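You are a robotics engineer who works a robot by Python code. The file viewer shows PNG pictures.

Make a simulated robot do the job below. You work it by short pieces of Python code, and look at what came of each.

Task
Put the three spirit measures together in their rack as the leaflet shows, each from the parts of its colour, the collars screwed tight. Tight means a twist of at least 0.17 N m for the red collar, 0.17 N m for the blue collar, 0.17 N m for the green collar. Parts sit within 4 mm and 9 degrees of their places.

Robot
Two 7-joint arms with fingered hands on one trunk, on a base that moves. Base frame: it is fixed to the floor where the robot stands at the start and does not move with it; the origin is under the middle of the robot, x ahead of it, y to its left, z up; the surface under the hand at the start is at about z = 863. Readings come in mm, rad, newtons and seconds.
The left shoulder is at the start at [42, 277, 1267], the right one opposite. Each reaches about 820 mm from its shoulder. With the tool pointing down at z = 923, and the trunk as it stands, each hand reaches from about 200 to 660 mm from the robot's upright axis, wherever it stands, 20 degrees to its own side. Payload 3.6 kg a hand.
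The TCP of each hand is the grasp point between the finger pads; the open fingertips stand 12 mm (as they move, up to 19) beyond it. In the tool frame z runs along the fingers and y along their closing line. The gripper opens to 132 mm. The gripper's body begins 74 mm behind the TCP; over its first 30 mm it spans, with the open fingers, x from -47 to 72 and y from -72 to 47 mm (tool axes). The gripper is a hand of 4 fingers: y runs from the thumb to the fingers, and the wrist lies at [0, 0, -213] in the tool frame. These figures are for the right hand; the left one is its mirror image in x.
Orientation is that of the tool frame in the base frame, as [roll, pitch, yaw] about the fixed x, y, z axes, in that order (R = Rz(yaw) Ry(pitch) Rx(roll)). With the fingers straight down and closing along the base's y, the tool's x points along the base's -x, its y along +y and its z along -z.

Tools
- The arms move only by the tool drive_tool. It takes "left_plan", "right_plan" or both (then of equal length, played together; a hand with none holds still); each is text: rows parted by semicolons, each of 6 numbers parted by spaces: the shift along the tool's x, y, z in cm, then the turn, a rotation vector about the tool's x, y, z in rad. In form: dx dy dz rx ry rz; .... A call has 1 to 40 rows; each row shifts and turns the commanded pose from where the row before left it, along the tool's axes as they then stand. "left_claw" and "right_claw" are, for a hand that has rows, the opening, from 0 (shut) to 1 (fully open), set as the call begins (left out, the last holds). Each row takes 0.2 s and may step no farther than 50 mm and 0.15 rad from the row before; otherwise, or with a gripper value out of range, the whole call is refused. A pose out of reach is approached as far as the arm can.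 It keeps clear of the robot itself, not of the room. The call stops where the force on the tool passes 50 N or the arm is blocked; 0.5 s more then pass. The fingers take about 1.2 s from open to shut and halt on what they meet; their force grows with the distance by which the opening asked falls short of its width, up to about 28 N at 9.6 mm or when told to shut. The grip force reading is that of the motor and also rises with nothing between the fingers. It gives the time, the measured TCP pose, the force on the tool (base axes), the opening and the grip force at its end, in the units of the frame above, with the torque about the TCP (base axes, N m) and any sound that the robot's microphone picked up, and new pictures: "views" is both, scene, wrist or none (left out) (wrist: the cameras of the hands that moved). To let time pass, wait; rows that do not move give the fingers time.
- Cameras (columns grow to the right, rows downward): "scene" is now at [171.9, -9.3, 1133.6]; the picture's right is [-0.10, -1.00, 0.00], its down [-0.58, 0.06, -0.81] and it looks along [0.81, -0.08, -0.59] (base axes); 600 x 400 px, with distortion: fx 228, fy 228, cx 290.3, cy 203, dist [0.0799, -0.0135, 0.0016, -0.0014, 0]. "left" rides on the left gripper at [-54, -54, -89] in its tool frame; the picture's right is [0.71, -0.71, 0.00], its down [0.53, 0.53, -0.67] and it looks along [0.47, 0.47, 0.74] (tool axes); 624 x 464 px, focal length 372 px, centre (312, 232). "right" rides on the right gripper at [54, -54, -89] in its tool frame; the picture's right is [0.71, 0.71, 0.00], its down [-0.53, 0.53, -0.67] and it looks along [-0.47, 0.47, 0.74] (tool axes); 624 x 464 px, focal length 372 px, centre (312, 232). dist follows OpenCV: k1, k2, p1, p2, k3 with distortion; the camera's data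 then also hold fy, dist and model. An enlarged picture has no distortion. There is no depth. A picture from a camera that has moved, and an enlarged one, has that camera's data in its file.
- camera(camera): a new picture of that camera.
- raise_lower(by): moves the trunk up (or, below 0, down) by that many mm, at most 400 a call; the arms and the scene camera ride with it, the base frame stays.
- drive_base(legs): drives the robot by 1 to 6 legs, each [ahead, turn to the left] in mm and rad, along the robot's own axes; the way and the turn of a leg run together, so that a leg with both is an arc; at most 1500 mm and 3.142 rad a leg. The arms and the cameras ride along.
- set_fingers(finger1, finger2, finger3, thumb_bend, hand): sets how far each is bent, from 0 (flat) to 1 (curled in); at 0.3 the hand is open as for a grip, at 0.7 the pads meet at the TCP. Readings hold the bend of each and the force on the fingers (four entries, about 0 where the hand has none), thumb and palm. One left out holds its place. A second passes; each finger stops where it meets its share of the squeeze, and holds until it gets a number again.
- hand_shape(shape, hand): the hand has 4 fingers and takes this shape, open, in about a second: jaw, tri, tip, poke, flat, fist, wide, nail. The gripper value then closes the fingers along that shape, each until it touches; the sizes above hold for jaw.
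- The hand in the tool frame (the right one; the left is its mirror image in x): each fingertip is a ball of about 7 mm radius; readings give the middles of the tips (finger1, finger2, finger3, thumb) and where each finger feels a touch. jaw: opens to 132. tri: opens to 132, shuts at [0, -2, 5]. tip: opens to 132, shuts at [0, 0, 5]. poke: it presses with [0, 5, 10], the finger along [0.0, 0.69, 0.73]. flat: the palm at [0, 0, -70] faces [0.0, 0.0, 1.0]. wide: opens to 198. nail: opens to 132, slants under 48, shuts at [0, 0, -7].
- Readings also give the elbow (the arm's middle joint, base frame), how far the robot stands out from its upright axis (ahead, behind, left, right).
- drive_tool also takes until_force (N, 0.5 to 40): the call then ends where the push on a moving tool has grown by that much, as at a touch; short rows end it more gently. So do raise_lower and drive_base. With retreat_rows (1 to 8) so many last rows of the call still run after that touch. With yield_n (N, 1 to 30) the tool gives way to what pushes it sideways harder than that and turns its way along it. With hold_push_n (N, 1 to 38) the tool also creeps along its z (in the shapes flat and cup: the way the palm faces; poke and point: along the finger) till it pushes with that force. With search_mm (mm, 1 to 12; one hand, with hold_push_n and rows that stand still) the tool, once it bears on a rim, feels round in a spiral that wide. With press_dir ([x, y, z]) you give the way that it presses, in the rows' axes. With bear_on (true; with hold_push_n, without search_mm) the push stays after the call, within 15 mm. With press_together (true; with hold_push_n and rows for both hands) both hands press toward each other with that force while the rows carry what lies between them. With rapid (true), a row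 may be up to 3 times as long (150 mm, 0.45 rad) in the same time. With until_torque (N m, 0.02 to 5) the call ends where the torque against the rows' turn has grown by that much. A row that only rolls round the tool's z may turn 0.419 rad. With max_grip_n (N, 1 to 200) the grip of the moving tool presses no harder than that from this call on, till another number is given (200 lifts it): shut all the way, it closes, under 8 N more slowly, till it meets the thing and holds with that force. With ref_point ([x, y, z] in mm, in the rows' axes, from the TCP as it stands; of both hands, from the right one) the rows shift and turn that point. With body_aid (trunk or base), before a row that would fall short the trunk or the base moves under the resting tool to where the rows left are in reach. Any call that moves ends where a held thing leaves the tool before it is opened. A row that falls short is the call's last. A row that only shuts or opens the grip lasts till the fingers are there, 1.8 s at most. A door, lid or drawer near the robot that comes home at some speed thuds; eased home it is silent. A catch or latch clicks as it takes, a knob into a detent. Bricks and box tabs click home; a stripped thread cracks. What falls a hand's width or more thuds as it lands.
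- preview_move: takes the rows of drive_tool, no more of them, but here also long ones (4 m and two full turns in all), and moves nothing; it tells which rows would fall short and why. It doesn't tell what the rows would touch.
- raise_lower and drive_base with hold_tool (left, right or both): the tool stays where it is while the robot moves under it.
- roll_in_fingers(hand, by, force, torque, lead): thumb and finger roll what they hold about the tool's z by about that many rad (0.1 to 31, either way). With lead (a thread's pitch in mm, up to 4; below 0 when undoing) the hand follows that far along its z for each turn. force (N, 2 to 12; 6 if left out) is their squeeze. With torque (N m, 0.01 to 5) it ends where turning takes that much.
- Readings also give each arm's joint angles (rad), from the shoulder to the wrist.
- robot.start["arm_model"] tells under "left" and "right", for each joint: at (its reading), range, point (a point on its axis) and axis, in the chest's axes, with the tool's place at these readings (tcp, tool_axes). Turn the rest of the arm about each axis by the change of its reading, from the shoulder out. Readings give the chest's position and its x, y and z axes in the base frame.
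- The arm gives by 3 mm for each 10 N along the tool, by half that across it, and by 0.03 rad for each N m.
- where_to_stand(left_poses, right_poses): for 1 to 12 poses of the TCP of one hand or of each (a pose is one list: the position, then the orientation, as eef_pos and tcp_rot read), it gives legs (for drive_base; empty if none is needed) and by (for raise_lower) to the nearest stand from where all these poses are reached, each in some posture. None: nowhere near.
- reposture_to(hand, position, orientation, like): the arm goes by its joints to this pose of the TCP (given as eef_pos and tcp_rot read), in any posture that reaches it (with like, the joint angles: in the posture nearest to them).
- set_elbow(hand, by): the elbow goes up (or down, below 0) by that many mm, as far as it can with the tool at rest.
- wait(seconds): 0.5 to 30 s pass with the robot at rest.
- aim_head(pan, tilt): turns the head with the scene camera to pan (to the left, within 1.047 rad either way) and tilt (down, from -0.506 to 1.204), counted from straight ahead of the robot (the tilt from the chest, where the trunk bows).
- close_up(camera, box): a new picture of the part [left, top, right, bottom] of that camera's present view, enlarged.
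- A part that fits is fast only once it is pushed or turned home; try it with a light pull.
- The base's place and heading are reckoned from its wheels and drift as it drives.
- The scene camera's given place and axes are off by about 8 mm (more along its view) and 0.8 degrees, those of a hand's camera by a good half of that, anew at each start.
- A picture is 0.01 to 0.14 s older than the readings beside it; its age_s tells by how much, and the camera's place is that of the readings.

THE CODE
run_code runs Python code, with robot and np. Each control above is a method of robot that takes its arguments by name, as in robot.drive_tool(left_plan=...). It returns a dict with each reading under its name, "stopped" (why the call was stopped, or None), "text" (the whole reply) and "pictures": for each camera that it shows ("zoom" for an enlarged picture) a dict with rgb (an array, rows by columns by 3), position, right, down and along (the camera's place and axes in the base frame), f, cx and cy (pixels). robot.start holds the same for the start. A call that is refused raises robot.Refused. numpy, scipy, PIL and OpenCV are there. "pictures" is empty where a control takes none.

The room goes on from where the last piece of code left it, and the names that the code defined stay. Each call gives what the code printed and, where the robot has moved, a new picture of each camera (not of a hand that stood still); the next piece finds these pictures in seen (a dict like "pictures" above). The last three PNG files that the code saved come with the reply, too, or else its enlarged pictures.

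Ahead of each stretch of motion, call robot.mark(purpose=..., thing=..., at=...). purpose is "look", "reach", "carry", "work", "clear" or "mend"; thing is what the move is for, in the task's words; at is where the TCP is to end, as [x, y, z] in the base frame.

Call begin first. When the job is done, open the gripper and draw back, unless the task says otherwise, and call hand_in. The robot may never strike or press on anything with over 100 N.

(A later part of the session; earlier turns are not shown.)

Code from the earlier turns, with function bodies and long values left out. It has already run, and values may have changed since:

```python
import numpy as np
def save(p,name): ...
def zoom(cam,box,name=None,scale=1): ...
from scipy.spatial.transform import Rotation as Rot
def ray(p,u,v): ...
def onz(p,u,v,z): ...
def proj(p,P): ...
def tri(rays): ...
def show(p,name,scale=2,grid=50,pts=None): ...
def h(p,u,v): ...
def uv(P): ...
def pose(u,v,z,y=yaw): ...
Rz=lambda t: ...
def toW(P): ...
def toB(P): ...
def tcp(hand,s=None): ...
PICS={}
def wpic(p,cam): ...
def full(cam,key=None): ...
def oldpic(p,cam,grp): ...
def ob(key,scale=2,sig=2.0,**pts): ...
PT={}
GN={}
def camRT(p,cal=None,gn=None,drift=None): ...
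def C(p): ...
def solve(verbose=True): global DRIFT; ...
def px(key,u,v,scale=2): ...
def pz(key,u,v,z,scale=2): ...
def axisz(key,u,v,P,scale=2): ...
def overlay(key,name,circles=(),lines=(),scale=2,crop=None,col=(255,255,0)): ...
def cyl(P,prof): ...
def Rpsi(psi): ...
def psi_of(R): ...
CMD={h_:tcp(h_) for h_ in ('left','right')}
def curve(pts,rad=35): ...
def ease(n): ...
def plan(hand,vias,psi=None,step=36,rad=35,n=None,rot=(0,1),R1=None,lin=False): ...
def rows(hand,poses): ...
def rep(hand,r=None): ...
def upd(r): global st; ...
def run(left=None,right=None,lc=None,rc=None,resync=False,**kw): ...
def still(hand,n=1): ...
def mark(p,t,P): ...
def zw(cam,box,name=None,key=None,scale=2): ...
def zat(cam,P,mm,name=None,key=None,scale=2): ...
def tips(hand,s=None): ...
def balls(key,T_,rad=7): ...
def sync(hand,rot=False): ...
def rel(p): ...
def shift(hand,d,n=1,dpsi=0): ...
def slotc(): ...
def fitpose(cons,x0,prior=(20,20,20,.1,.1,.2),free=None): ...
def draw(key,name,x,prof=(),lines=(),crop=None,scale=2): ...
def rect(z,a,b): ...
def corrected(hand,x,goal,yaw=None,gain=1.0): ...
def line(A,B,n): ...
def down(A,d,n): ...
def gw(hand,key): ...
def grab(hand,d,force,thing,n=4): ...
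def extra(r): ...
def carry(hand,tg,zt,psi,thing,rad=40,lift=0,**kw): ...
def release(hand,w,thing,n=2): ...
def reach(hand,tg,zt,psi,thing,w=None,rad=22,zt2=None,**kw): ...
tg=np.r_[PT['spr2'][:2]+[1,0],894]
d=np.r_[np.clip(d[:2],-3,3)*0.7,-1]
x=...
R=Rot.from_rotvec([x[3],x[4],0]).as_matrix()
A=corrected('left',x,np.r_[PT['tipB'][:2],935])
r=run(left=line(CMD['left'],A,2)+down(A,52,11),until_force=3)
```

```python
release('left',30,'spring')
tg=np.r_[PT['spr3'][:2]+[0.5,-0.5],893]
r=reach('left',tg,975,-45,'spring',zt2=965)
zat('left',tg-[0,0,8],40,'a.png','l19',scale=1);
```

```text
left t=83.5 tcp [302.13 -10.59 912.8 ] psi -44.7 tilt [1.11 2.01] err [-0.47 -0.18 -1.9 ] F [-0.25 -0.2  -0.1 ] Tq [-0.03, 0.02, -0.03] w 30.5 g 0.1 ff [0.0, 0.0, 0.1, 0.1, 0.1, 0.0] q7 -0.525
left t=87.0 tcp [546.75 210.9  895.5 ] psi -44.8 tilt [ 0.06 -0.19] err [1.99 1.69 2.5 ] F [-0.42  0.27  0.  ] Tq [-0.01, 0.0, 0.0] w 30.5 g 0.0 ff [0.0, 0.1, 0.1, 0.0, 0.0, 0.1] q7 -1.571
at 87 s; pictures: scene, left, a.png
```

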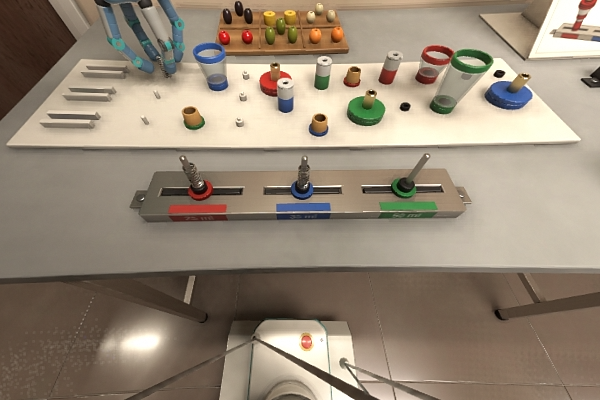

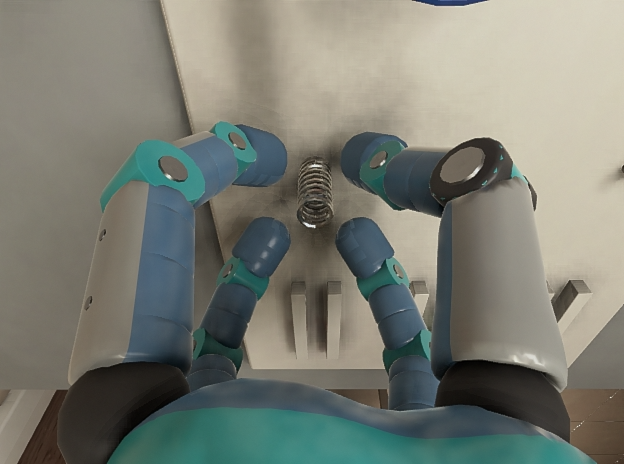

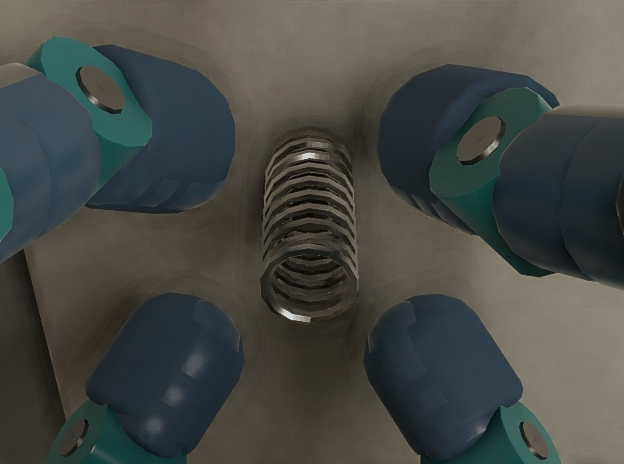

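```python
d=pz('l19',310,285,894.5,scale=1)-gw('left','l19'); print(d)
d=np.r_[np.clip(d[:2],-3,3)*0.7,-1]
r=grab('left',d,8,'spring',n=5)
assert r['left_width']>5
sync('left')
r=carry('left',np.r_[PT['tipG'][:2]+[-1,0],966],985,-45,'spring')
zat('left',tcp('left')[0]-[0,0,22],40,'a.png','l20')
zat('scene',PT['tipG']+[0,0,15],35,'b.png','s20');
```

```text
[-1.1  -0.02  4.2 ]
left t=88.4 tcp [544.73 209.17 894.5 ] psi -44.8 tilt [ 0.23 -0.18] err [ 0.74 -0.02  2.5 ] F [0.49 0.4  0.7 ] Tq [0.0, 0.01, -0.01] w 7.8 g 8.2 ff [5.0, 6.6, 6.3, 0.0, 6.1, 0.0] q7 -1.571
[[-8.7, 0.8, 5.4], [0.2, 11.7, 5.9], [12.6, -0.4, 4.8], [-0.4, -9.2, 5.5]]
left t=92.1 tcp [ 303.01 -124.46  963.9 ] psi -44.8 tilt [ 0.23 -0.18] err [-1.88 -0.48 -2.1 ] F [-0.39  0.17 -0.7 ] Tq [0.01, 0.01, 0.02] w 8.2 g 8.4 ff [6.6, 8.2, 7.3, 0.1, 7.4, 0.0] q7 -0.581
at 92 s; pictures: scene, left, a.png, b.png
```

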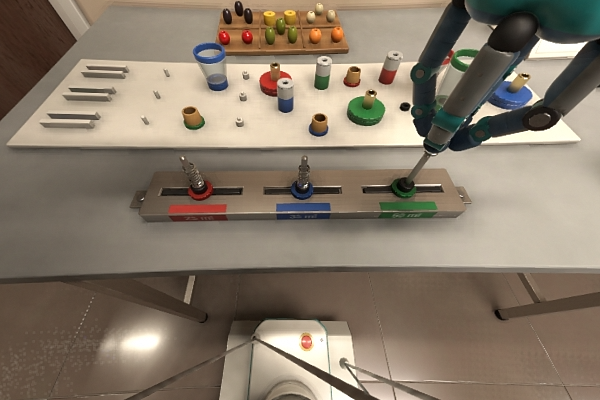

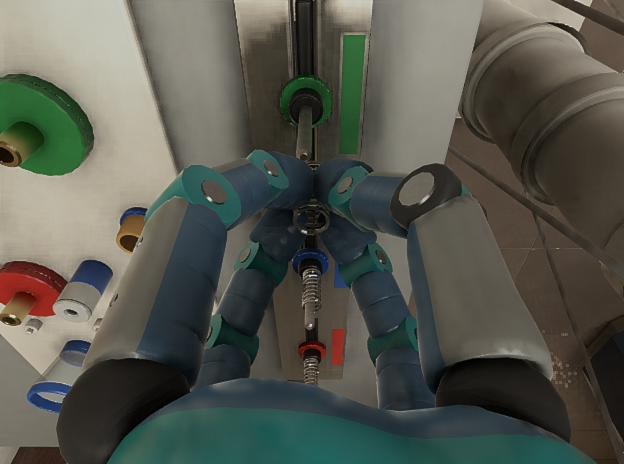

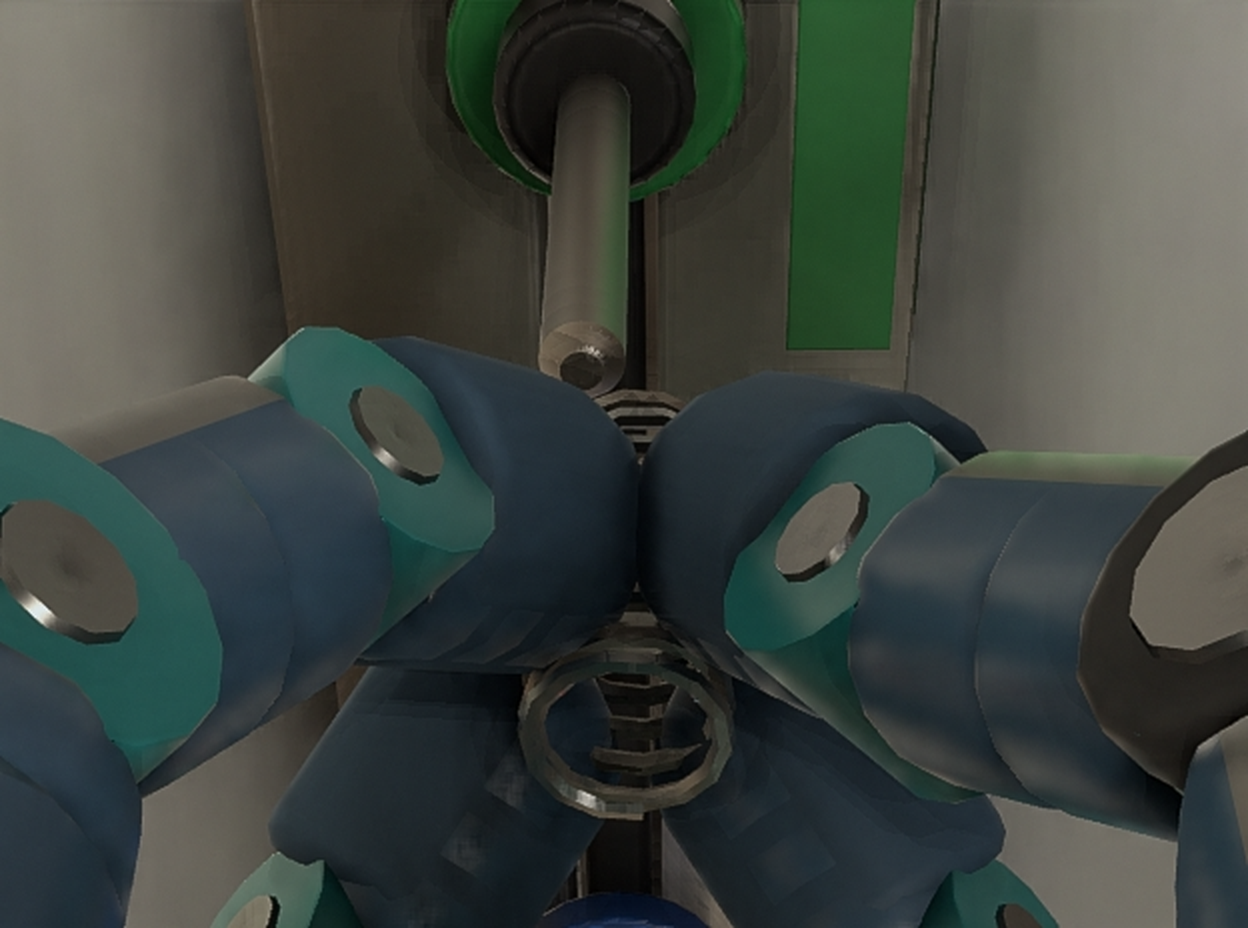

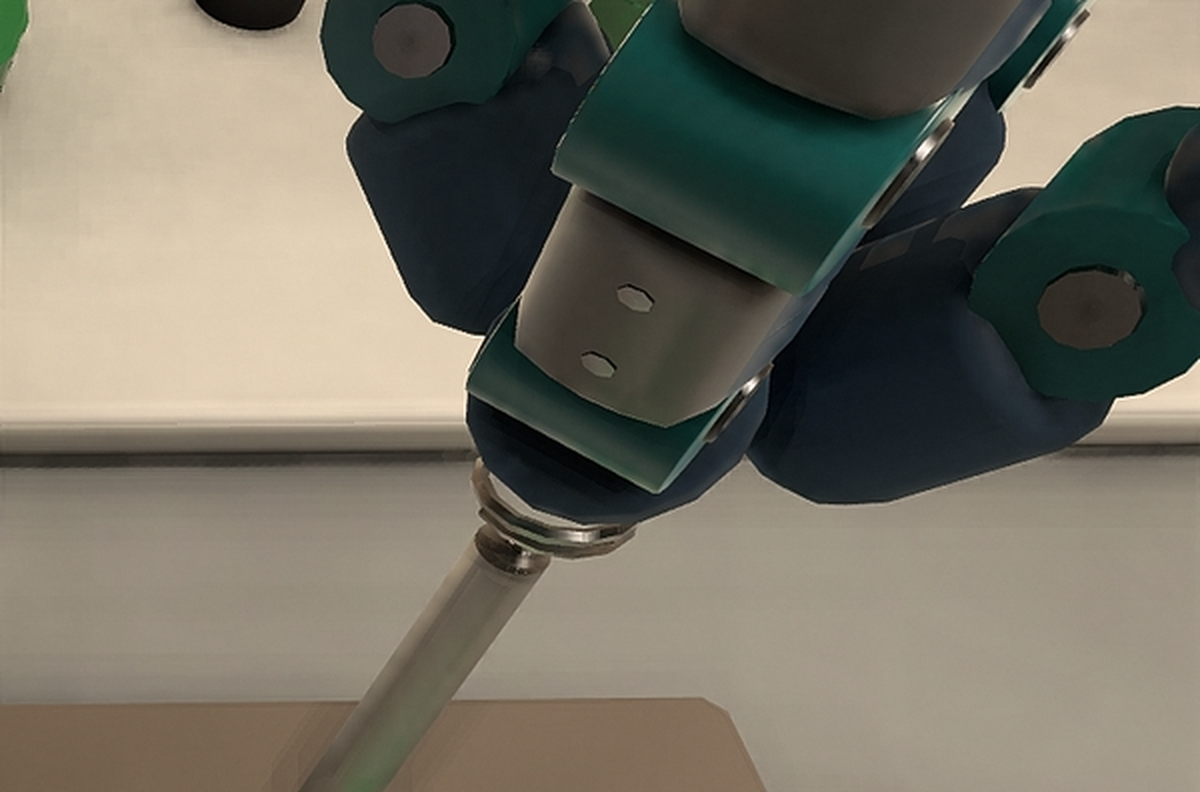

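```python
ob('l20',gD=(786,350),gC=(890,348),tipG=(580,370))
SD=solve(False); print(PT['tipG'])
x=fitpose([('l20','c',(27.4,6),[(518,730),(733,733),(625,818),(555,797),(700,795),(625,650)]),
 ('l20','c',(0.6,6),[(637,390),(672,397)]),
 ('s20','c',(0.6,6),[(472,478),(570,558),(630,540),(490,525)])],[302,-123,938,0,0,0],prior=(20,20,2,.05,.05,.01))
R=Rot.from_rotvec([x[3],x[4],0]).as_matrix(); print(gw('left','l20'),x[:3]+R@[0,0,20])
A=corrected('left',x,np.r_[PT['tipG'][:2],935])
mark('carry','spring',A[0]-[0,0,47])
r=run(left=line(CMD['left'],A,2)+down(A,52,11),until_force=3)
zat('left',tcp('left')[0]-[0,0,10],45,'a.png','l16',scale=1);
```

```text
[ 306.15 -124.41  930.71]
pose [ 301.75 -121.64  938.37] deg [-1.31  2.3   0.01] res mm [0.15 0.18 0.27 0.31 0.13 0.33 0.22 0.04 0.04 0.03 0.06 0.07]
[ 302.6 -122.9  960.2] [ 302.56 -121.19  958.35]
left t=95.4 tcp [ 307.12 -126.54  913.  ] psi -45.1 tilt [2.42 1.27] err [-1.15  0.79  2.41] F [ 0.54 -0.01  2.1 ] Tq [-0.04, -0.01, 0.04] w 7.5 g 7.7 ff [6.5, 8.4, 6.7, 0.0, 7.6, 0.1] q7 -0.604
STOPPED: stopped in row 13 (left hand): the force on the tool changed by as much as was asked; the commanded pose now lies on the row's line, as far along as the tool got
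at 95 s; pictures: scene, left, a.png
```

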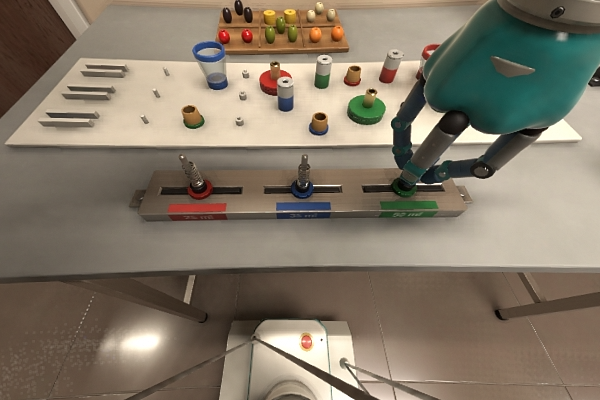

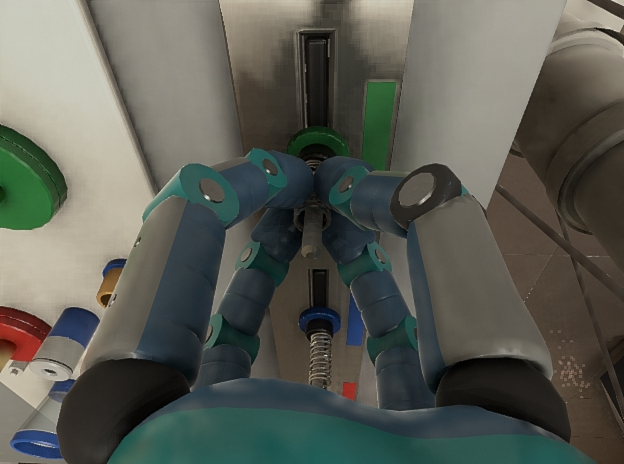

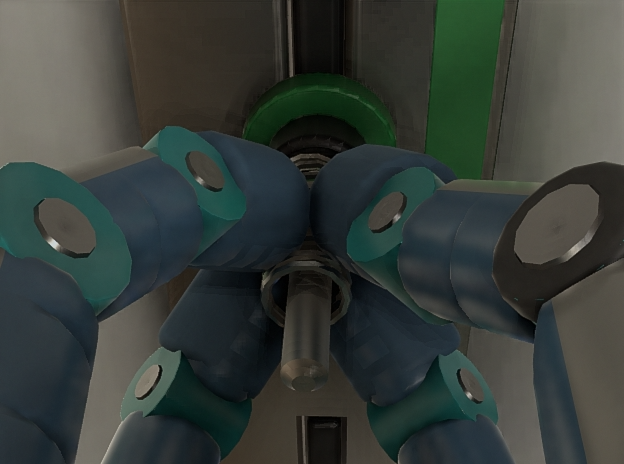

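```python
release('left',42,'spring')
print(PT['bodyB'],PT['bodyG'],PT['bodyR'])
tg=np.r_[PT['bodyB'][:2]+[0.5,-0.5],903]
r=reach('left',tg,972,-45,'blue body',zt2=965)
zat('left',tg-[0,0,12],45,'a.png','l21');
```

```text
left t=97.0 tcp [ 307.6  -127.53  914.5 ] psi -45.1 tilt [2.38 1.48] err [ 0.48 -0.99  1.5 ] F [0.08 0.35 0.5 ] Tq [0.0, 0.01, 0.01] w 42.1 g 0.1 ff [0.0, 0.0, 0.0, 0.0, 0.0, 0.0] q7 -0.604
[466.77  11.69 906.57] [525.72 -47.67 906.58] [ 539.44 -157.6   906.6 ]
left t=99.6 tcp [467.    13.46 900.1 ] psi -45.1 tilt [0.19 0.27] err [-0.27  2.27 -2.9 ] F [-0.85 -0.   -0.2 ] Tq [-0.03, 0.01, 0.01] w 42.1 g 0.1 ff [0.0, 0.0, 0.0, 0.1, 0.0, 0.0] q7 -1.121
at 100 s; pictures: scene, left, a.png
```

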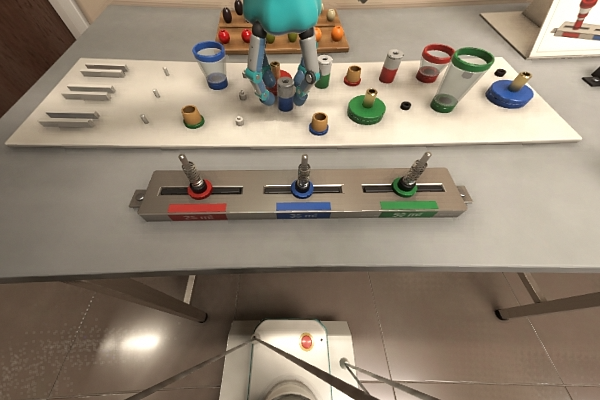

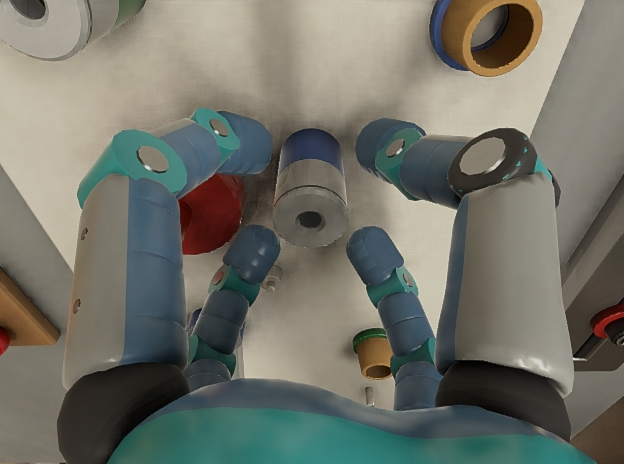

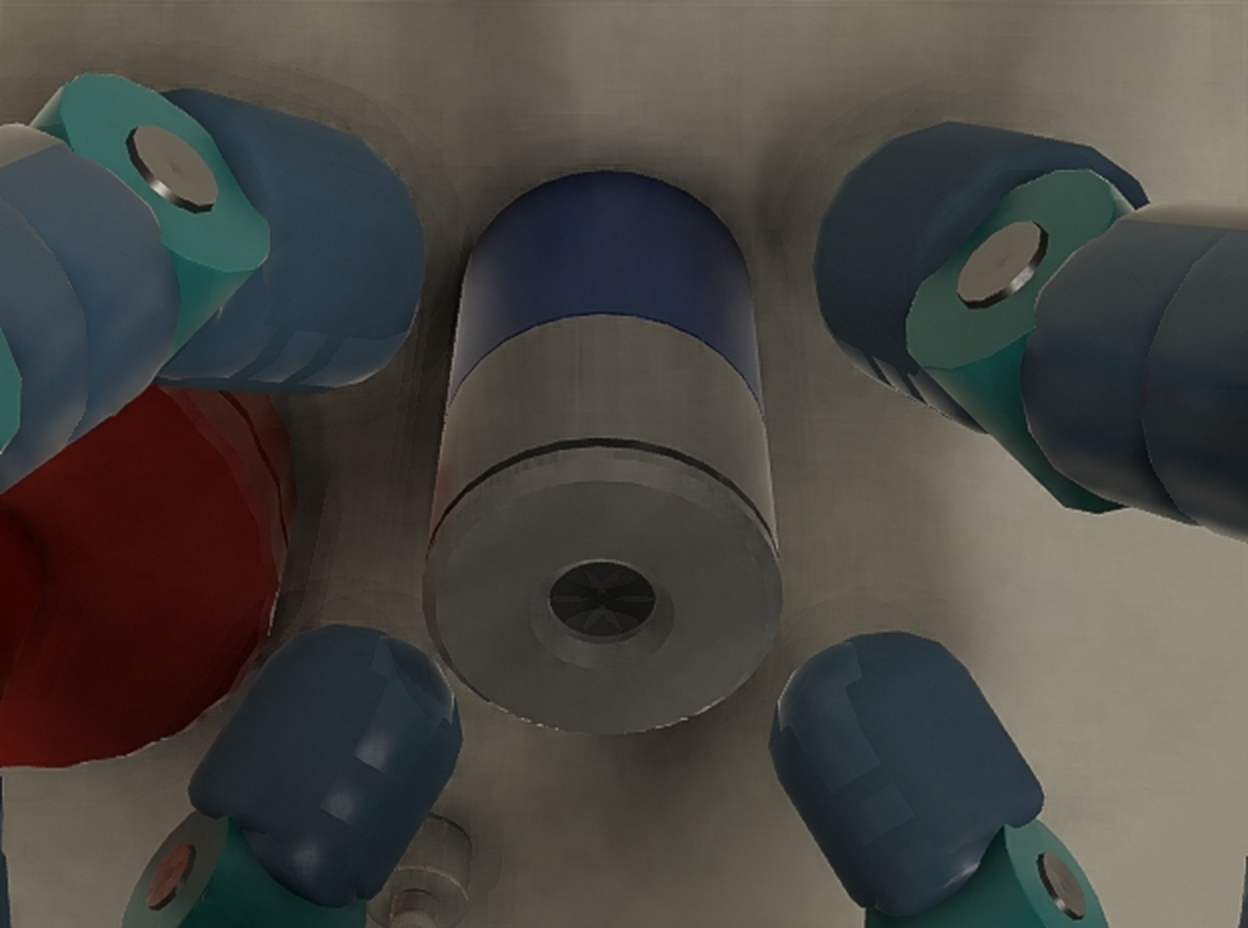

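```python
ob('l21',bodyB=(602,611))
SD=solve(False)
d=pz('l21',602,611,PT['bodyB'][2])-gw('left','l21'); print(d,PT['bodyB'])
d=np.r_[np.clip(d[:2],-3,3)*0.7,2]
r=grab('left',d,16,'blue body',n=5)
assert r['left_width']>15
sync('left')
r=carry('left',np.r_[PT['tipB'][:2]+[0,0],976],990,-45,'blue body')
zat('left',tcp('left')[0]-[0,0,25],48,'a.png','l22')
zat('scene',PT['tipB']+[0,0,15],40,'b.png','s22');
```

```text
[ 0.47 -2.07 10.61] [468.05  12.19 906.09]
left t=101.0 tcp [468.4   11.74 902.8 ] psi -45.1 tilt [0.23 0.31] err [ 0.8  2.  -2.2] F [ 0.13 -0.06  0.6 ] Tq [0.03, -0.01, -0.02] w 18.6 g 16.1 ff [7.3, 9.4, 7.0, 0.0, 9.2, 0.1] q7 -1.121
[[-16.0, 0.0, 4.8], [-0.2, 16.4, 6.1], [15.5, -0.2, 4.9], [-0.3, -16.2, 4.8]]
left t=103.2 tcp [302.76  -7.46 976.2 ] psi -45.0 tilt [0.02 0.19] err [-1.06  0.75  0.2 ] F [ 0.5   0.08 -1.3 ] Tq [-0.03, 0.01, -0.01] w 18.9 g 16.2 ff [13.9, 15.1, 12.9, 0.1, 16.0, 0.0] q7 -0.508
at 103 s; pictures: scene, left, a.png, b.png
```

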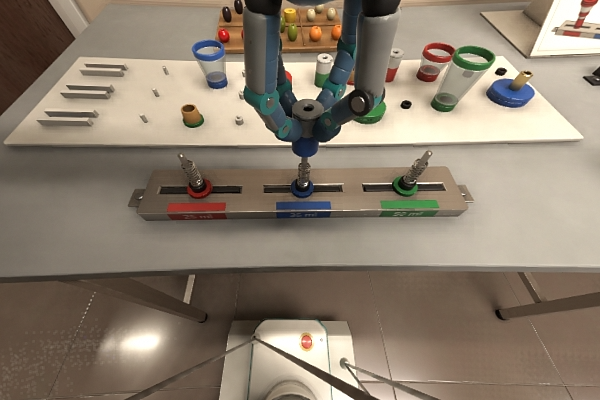

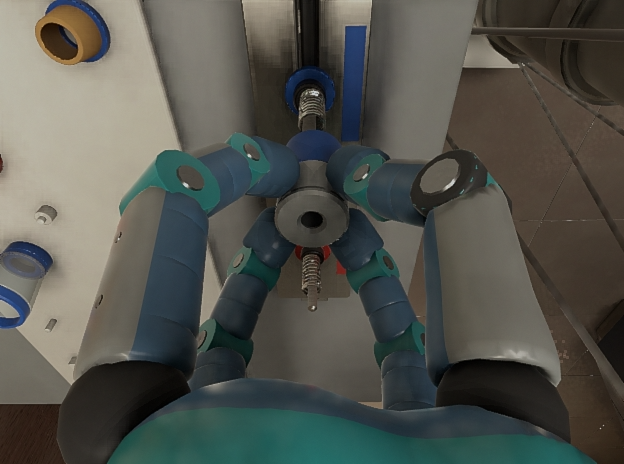

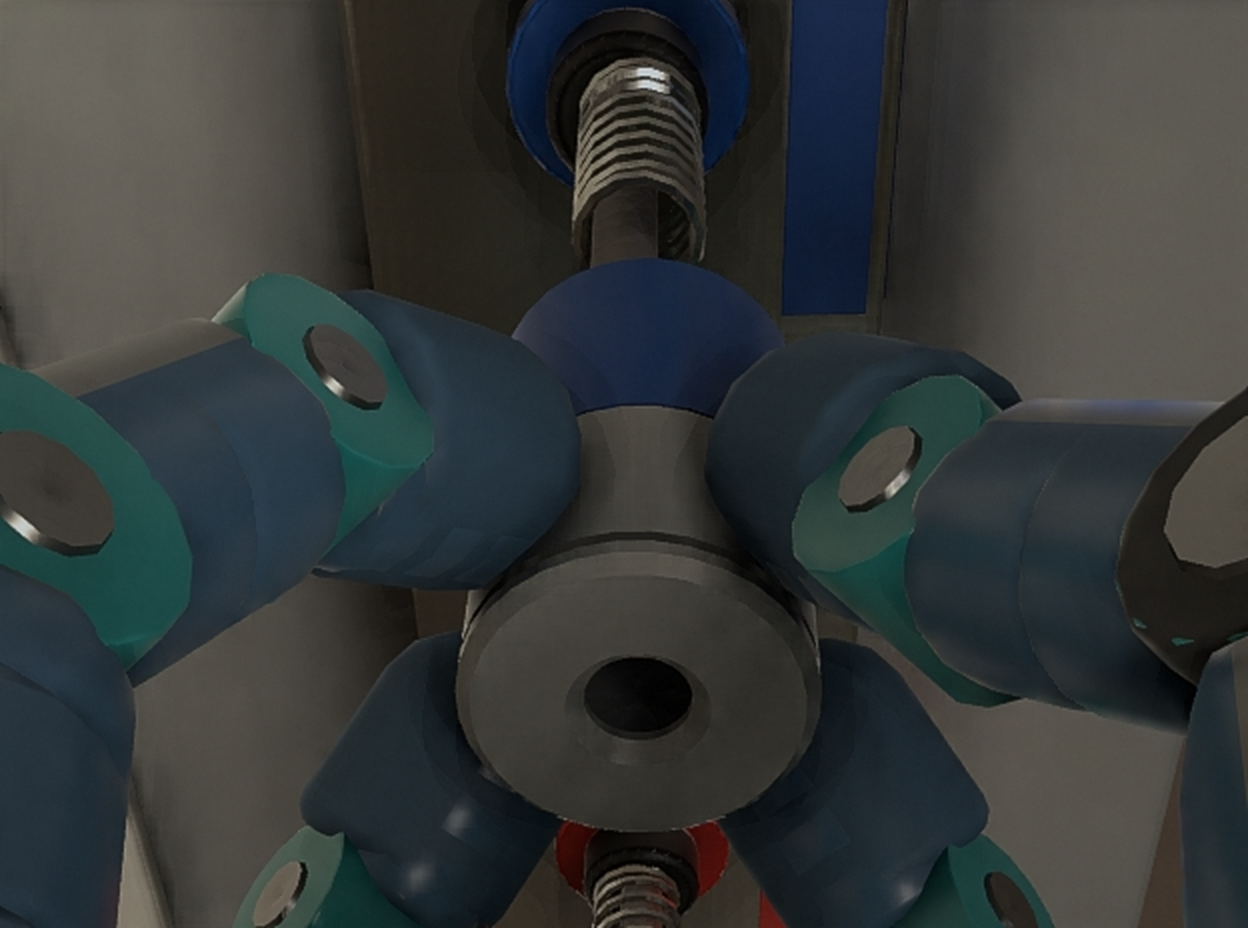

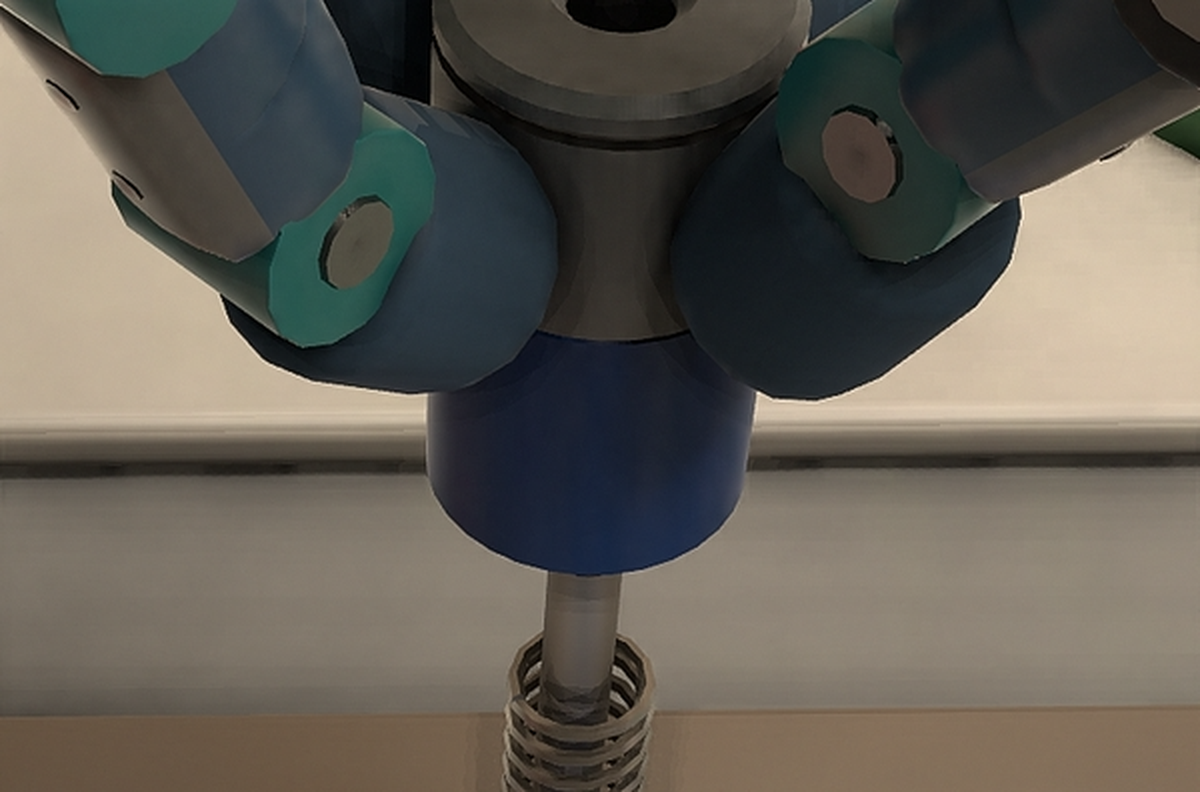

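```python
ob('l22',bD=(782,317),bC=(868,313))
SD=solve(False); print(PT['tipB'],PT['rA'],PT['bodyB'],GN[PICS['l22']['grp']])
x0=fitpose([('l21','p',(0,0,39.5),[(602,611)]),('l21','c',(0.3,11.8),[(610,170),(500,212),(720,215)]),('l21','c',(38.2,11.8),[(423,595),(783,595)])],np.r_[PT['bodyB'][:2],866.8,0,0,0],prior=(20,20,20,.001,.001,.01))
x=fitpose([('l22','p',(0,0,39.5),[(638,710)]),('l22','c',(0.3,11.8),[(648,258),(540,305),(760,315)]),('l22','c',(38.2,11.8),[(456,690),(822,690)]),
 ('s22','c',(0.3,11.8),[(588,575),(427,460),(750,470),(480,545),(700,545)]),('s22','c',(38.2,11.8),[(620,120),(500,90),(750,85)])],[303,-8,938,0,0,0],prior=(20,20,20,.1,.1,.01))
R=Rot.from_rotvec([x[3],x[4],0]).as_matrix(); print(gw('left','l22'),x[:3]+R@[0,0,31])
im=draw('s22','b.png',x,[(0.3,11.8),(38.2,11.8),(39.5,10.6)],crop=(350,0,850,792))
print('stem',pz('s22',582,600,930.7-0),[axisz('s22',u,v,PT['tipB']) for u,v in [(583,590),(579,700)]],[axisz('l22',u,v,PT['tipB']) for u,v in [(626,250),(628,70)]])
```

```text
[303.71  -8.01 930.72] [284.14  75.18 875.35] [468.03  12.39 906.08] [ 0.33  0.02 -0.03  0.   -0.   -0.  ]
pose [468.04  11.53 867.7 ] deg [0. 0. 0.] res mm [ 0.06  0.06 -0.09 -0.04  0.09  0.07  0.05]
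pose [301.05  -7.56 941.19] deg [-0.43  1.53  0.03] res mm [-0.16  0.35  0.34  0.07 -0.52  0.01  0.34  0.15  0.24  0.24  0.29  0.06 -0.08 -0.07 -0.56]
[301.95  -6.63 970.95] [301.88  -7.33 972.18]
stem [297.08  -7.61 930.7 ] [(np.float64(924.8287820957223), np.float64(0.25342168837109386)), (np.float64(911.641866698038), np.float64(0.7244989582826258))] [(np.float64(916.4246942486534), np.float64(0.39212841329294185)), (np.float64(873.7336567769106), np.float64(0.2364662819277641))]
at 103 s; pictures: b.png
```

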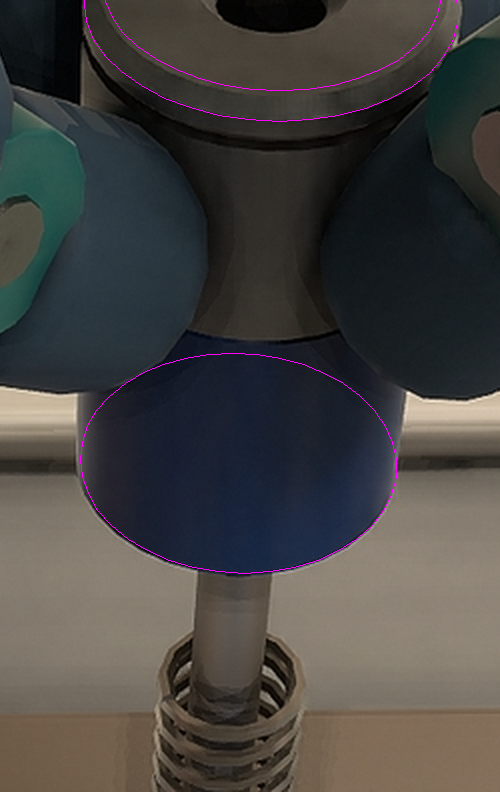

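```python
A=corrected('left',x,np.r_[PT['tipB'][:2],934])
mark('carry','blue body',A[0]-[0,0,55])
r=run(left=line(CMD['left'],A,2)+down(A,60,13),until_force=4)
zat('left',tcp('left')[0]-[0,0,12],48,'a.png','l23',scale=1.5)
zat('scene',[303,-8,905],42,'b.png','s23',scale=1.5);
```

```text
left t=105.8 tcp [303.27  -9.09 939.7 ] psi -45.0 tilt [1.56 0.19] err [-2.27 -0.15 30.86] F [ 0.54 -0.01 -0.2 ] Tq [-0.02, 0.01, 0.02] w 18.9 g 16.0 ff [14.1, 15.2, 13.1, 0.0, 16.0, 0.0] q7 -0.497
STOPPED: stopped in row 10 (left hand): the force on the tool changed by as much as was asked; the commanded pose now lies on the row's line, as far along as the tool got
at 106 s; pictures: scene, left, a.png, b.png
```

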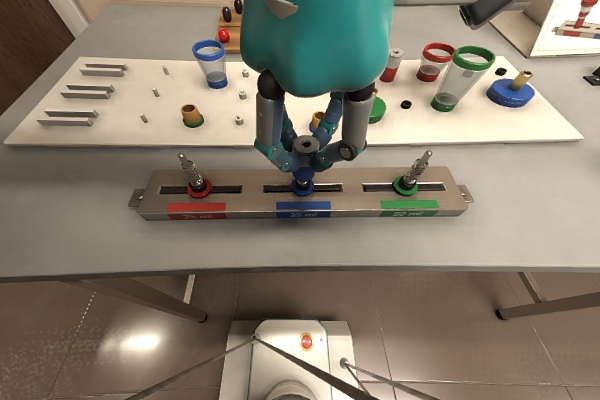

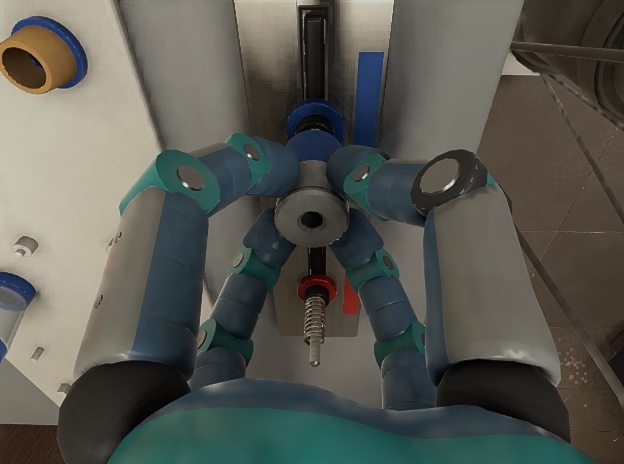

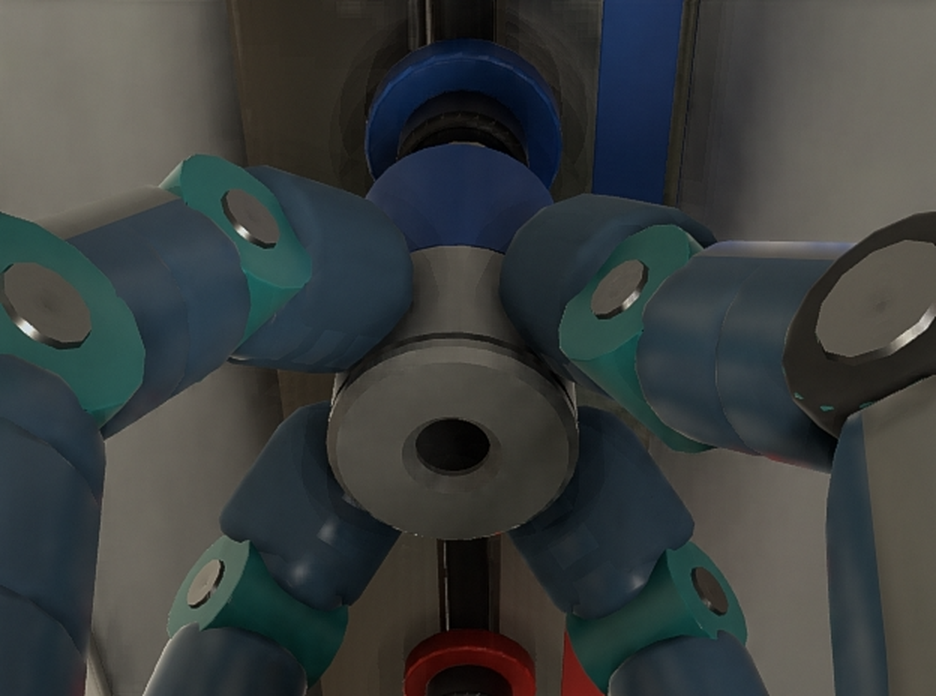

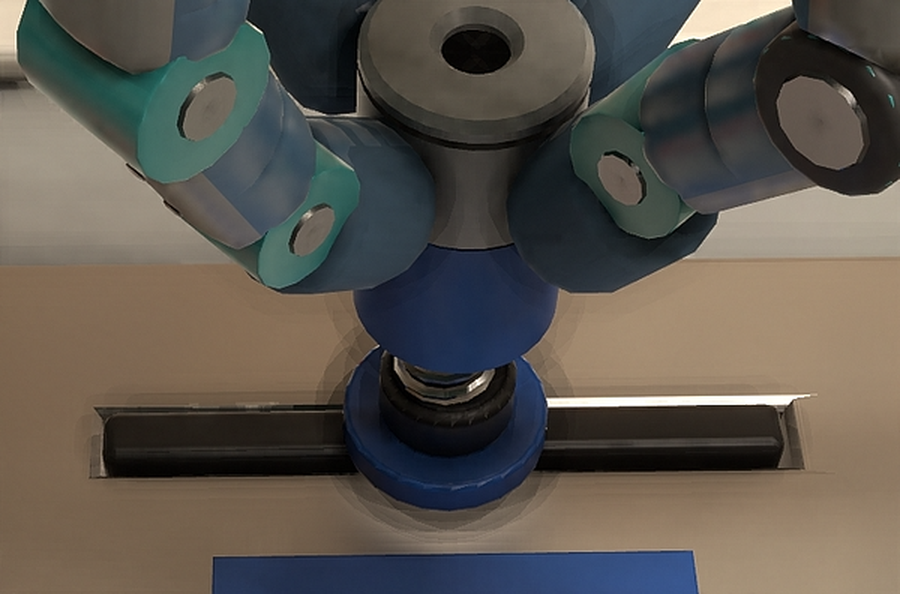

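```python
def S(k,pts): return [(u*2/k,v*2/k) for u,v in pts]
x=fitpose([('l23','p',(0,0,39.5),S(1.5,[(453,456)])),('l23','c',(0.3,12),S(1.5,[(460,142),(385,172),(535,175)])),('l23','c',(38.2,12),S(1.5,[(328,440),(578,440)])),
 ('s23','c',(0.3,12),S(1.5,[(455,373),(355,300),(558,300),(385,350),(525,352)])),('s23','p',(0,0,39.5),S(1.5,[(477,38)])),('s23','c',(38.2,12),S(1.5,[(358,55),(594,55)]))],[303,-8,905,0,0,0],prior=(20,20,20,.1,.1,.01))
R=Rot.from_rotvec([x[3],x[4],0]).as_matrix(); print('at tip height',x[:3]+R@[0,0,930.7-x[2]])
xp=fitpose([('l23','c',(12.5,12.7),S(1.5,[(465,55),(366,135),(562,135)])),('s23','c',(12.5,12.7),S(1.5,[(445,490),(344,415),(548,415)])),('s23','c',(9,12.7),S(1.5,[(445,510)]))],[303.7,-8.3,866.3,0,0,0],prior=(20,20,.5,.001,.001,.01))
```

```text
pose [304.42  -8.38 904.09] deg [-0.13 -0.19  0.  ] res mm [-0.03 -0.28 -0.02  0.06 -0.56 -0.16 -0.28  0.31 -0.2   0.19  0.25  0.15 -0.15 -0.05 -0.05  0.1 ]
at tip height [304.33  -8.32 930.7 ]
pose [304.8   -8.28 868.07] deg [-0.01 -0.    0.01] res mm [-0.81  0.35  0.04 -0.12 -0.07  0.73  0.44]
at 106 s; pictures: none, as the robot has not moved
```

```python
mark('work','blue body',CMD['left'][0]-[0,0,25])
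r=run(left=still('left',3),hold_push_n=8,search_mm=2.5,resync=True)
zat('left',tcp('left')[0]-[0,0,12],48,'a.png','l23',scale=1.5)
zat('scene',[303,-8,905],42,'b.png','s23',scale=1.5);
```

```text
> the left tool went since the first touch: [0.4, 0.4, -14.8]
left t=111.0 tcp [304.48  -8.31 921.5 ] psi -45.1 tilt [1.2  0.14] err [  1.2    0.78 -18.2 ] F [0.4  0.36 4.1 ] Tq [-0.01, -0.03, 0.02] w 18.5 g 15.9 ff [15.4, 16.0, 14.3, 0.1, 16.3, 0.0] q7 -0.517
STOPPED: stopped in row 3 (left hand): it sank and bears again, or is held from two sides; the commanded pose is now the measured one
at 111 s; pictures: scene, left, a.png, b.png
```

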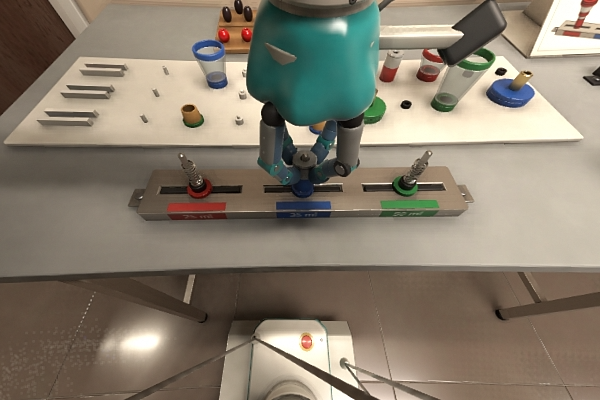

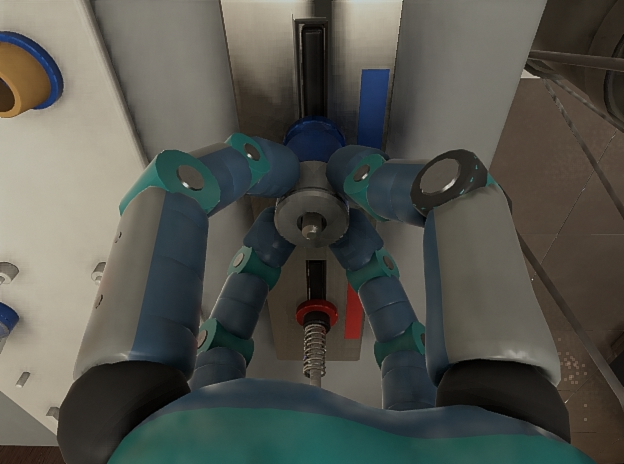

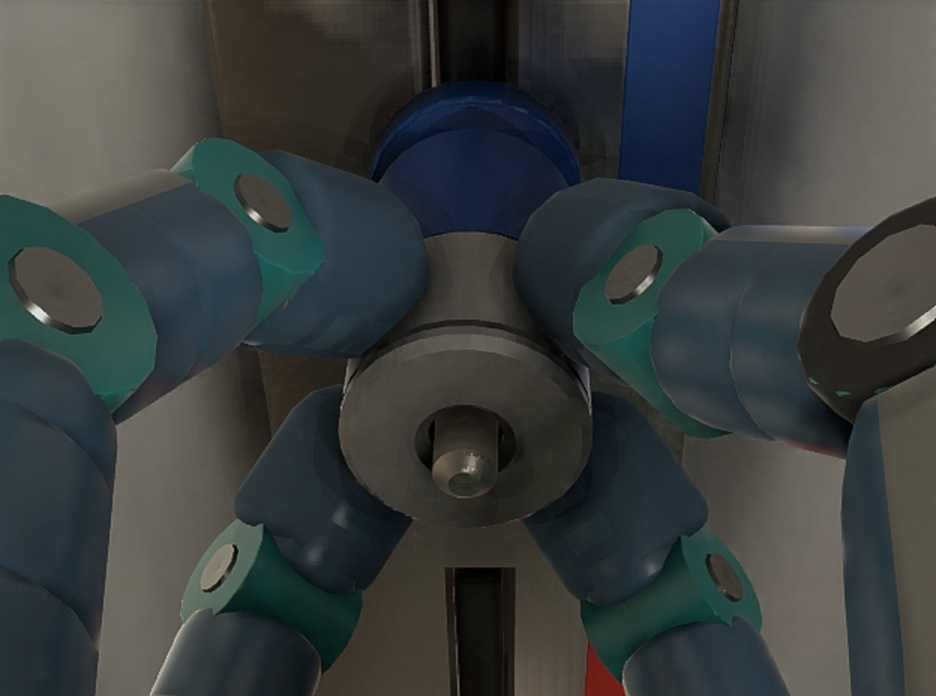

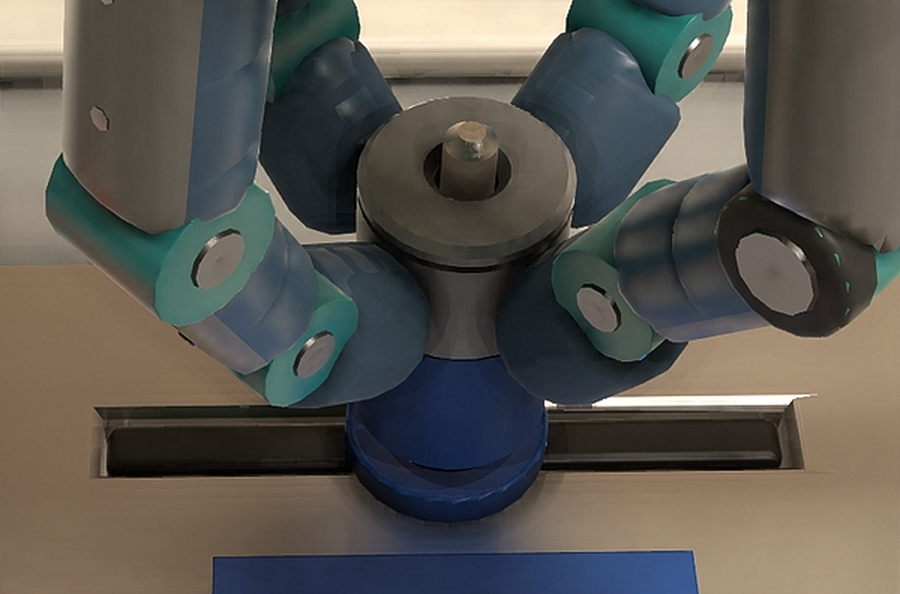

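```python
x=fitpose([('l23','c',(39.5,4.65),S(1.5,[(415,442),(515,442),(465,405)])),('l23','c',(0.3,12),S(1.5,[(470,128),(400,158),(545,160)])),('l23','c',(38.2,12),S(1.5,[(339,430),(592,430)])),
 ('s23','c',(0.3,12),S(1.5,[(448,469),(380,447),(520,445)])),('s23','c',(39.5,4.65),S(1.5,[(424,168),(511,168),(467,201)])),('s23','c',(38.2,12),S(1.5,[(357,185),(577,185)]))],[304,-8,886,0,0,0],prior=(20,20,20,.1,.1,.01))
xp=fitpose([('l23','p',(0,0,64.5),S(1.5,[(463,483)])),('s23','p',(0,0,64.5),S(1.5,[(470,132)])),('s23','c',(12.5,12.7),S(1.5,[(445,502)])),('s23','c',(9,12.7),S(1.5,[(445,521)])),('l23','c',(12.5,12.7),S(1.5,[(475,97)]))],[303.7,-8.3,866.3,0,0,0],prior=(20,20,5,.1,.1,.01))
mark('work','blue body',CMD['left'][0]-[0,0,7])
r=run(left=still('left',8),hold_push_n=18,resync=True)
zat('scene',[303,-8,905],42,'b.png','s23',scale=1.5);
```

```text
pose [304.24  -8.44 884.94] deg [0.21 0.44 0.01] res mm [ 0.06  0.03 -0.35  0.25  0.04 -0.48 -0.05 -0.13  0.14  0.22  0.23  0.02  0.22  0.08  0.04  0.2 ]
pose [304.52  -8.22 865.64] deg [ 0.27  0.02 -0.01] res mm [ 0.06 -0.07 -0.06 -0.1  -0.24  0.22  0.  ]
  > heard: snap
left t=113.0 tcp [303.18 -10.83 914.8 ] psi -45.2 tilt [ 1.28 -0.1 ] err [-1.29 -2.52 -6.7 ] F [-0.14  2.62 18.7 ] Tq [0.04, -0.02, 0.01] w 18.9 g 16.0 ff [16.5, 18.4, 16.1, 0.0, 17.8, 0.0] q7 -0.522
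at 113 s; pictures: scene, left, b.png
```

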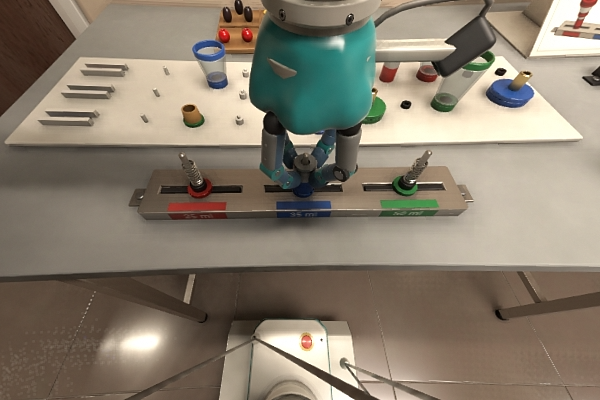

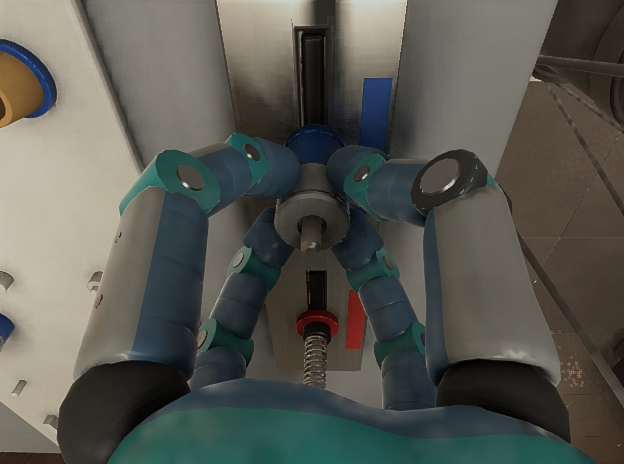

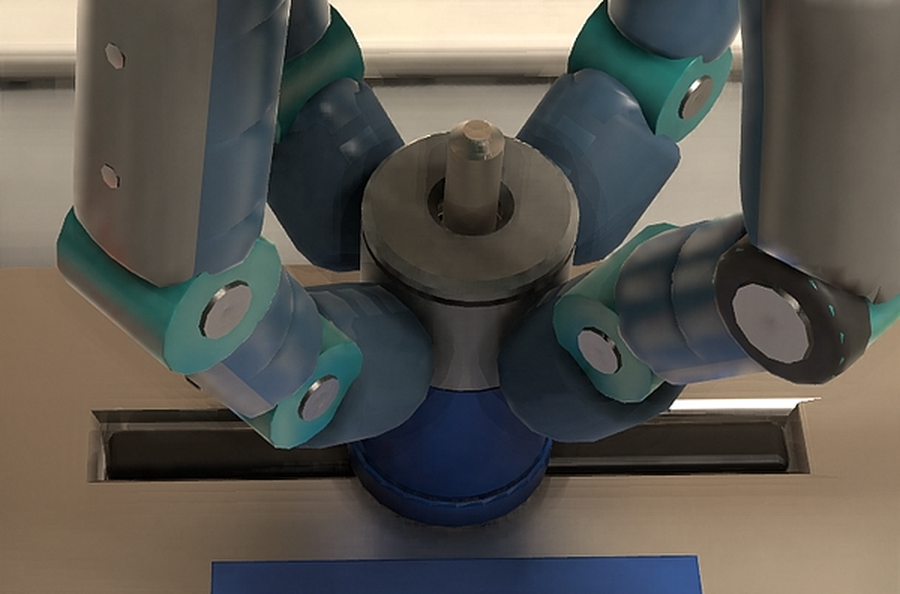

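```python
CMD['left']=(CMD['left'][0]+[0,1.5,0.5],CMD['left'][1])
sync('left')
release('left',44,'blue body')
sync('left'); sync('right',rot=True)
P0=CMD['left'][0]; PARKL=np.array([490,270,1010.])
tg=np.r_[PT['bodyG'][:2],903]
def both(lv,lpsi,rv,rpsi,lrad=25,rrad=40,lrot=(0.1,0.9),rrot=(0,0.8)):
    a=plan('left',lv,psi=lpsi,rad=lrad,rot=lrot); b=plan('right',rv,psi=rpsi,rad=rrad,rot=rrot); n=max(len(a),len(b))
    a=plan('left',lv,psi=lpsi,rad=lrad,rot=lrot,n=n); b=plan('right',rv,psi=rpsi,rad=rrad,rot=rrot,n=n)
    pv=robot.preview_move(left_plan=rows('left',a),right_plan=rows('right',b))['text']
    print(n,pv.split('\n')[0],'min gap %.0f'%min(np.linalg.norm((p[0]-q[0])[:2]) for p,q in zip(a,b)))
    assert 'every row is in reach' in pv,pv
    return a,b
a,b=both([[P0[0],P0[1],985],PARKL],-45,[[tg[0],tg[1]-110,1060],[tg[0],tg[1],985],tg],45)
mark('reach','green body',tg)
r=run(left=a,right=b,rc=44)
print(r['right_fingertips'],r['right_joint angles'])
zat('right',tg-[0,0,12],48,'a.png','r24');
```

```text
left t=115.6 tcp [303.38 -11.08 915.2 ] psi -45.2 tilt [ 1.28 -0.1 ] err [ 0.2  -0.25  0.4 ] F [-0.16  0.15 -0.1 ] Tq [0.03, -0.01, 0.02] w 43.5 g 0.1 ff [0.0, 0.1, 0.1, 0.0, 0.0, 0.1] q7 -0.52
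14 every row is in reach min gap 250
left t=119.5 tcp [ 492.25  272.06 1000.9 ] psi -45.0 tilt [-0.06  0.1 ] err [ 2.25  2.06 -9.1 ] F [-0.5  -0.08  0.8 ] Tq [-0.03, -0.04, 0.0] w 43.6 g 0.1 ff [0.0, 0.1, 0.0, 0.0, 0.0, 0.0] q7 -1.47
right t=119.5 tcp [525.89 -43.8  903.8 ] psi 45.0 tilt [-0.06  0.06] err [-0.72  3.51  0.8 ] F [0.03 0.76 1.1 ] Tq [0.03, -0.02, -0.04] w 43.7 g 0.0 ff [0.1, 0.0, 0.0, 0.0, 0.0, 0.0] q7 1.763
[[28.8, -0.1, 5.5], [0.0, 28.6, 5.6], [-28.6, -0.6, 5.1], [-0.4, -29.3, 5.2]] [1.36, 0.265, -1.407, 0.981, -1.679, 1.337, 1.763]
at 120 s; pictures: scene, right, left, a.png
```

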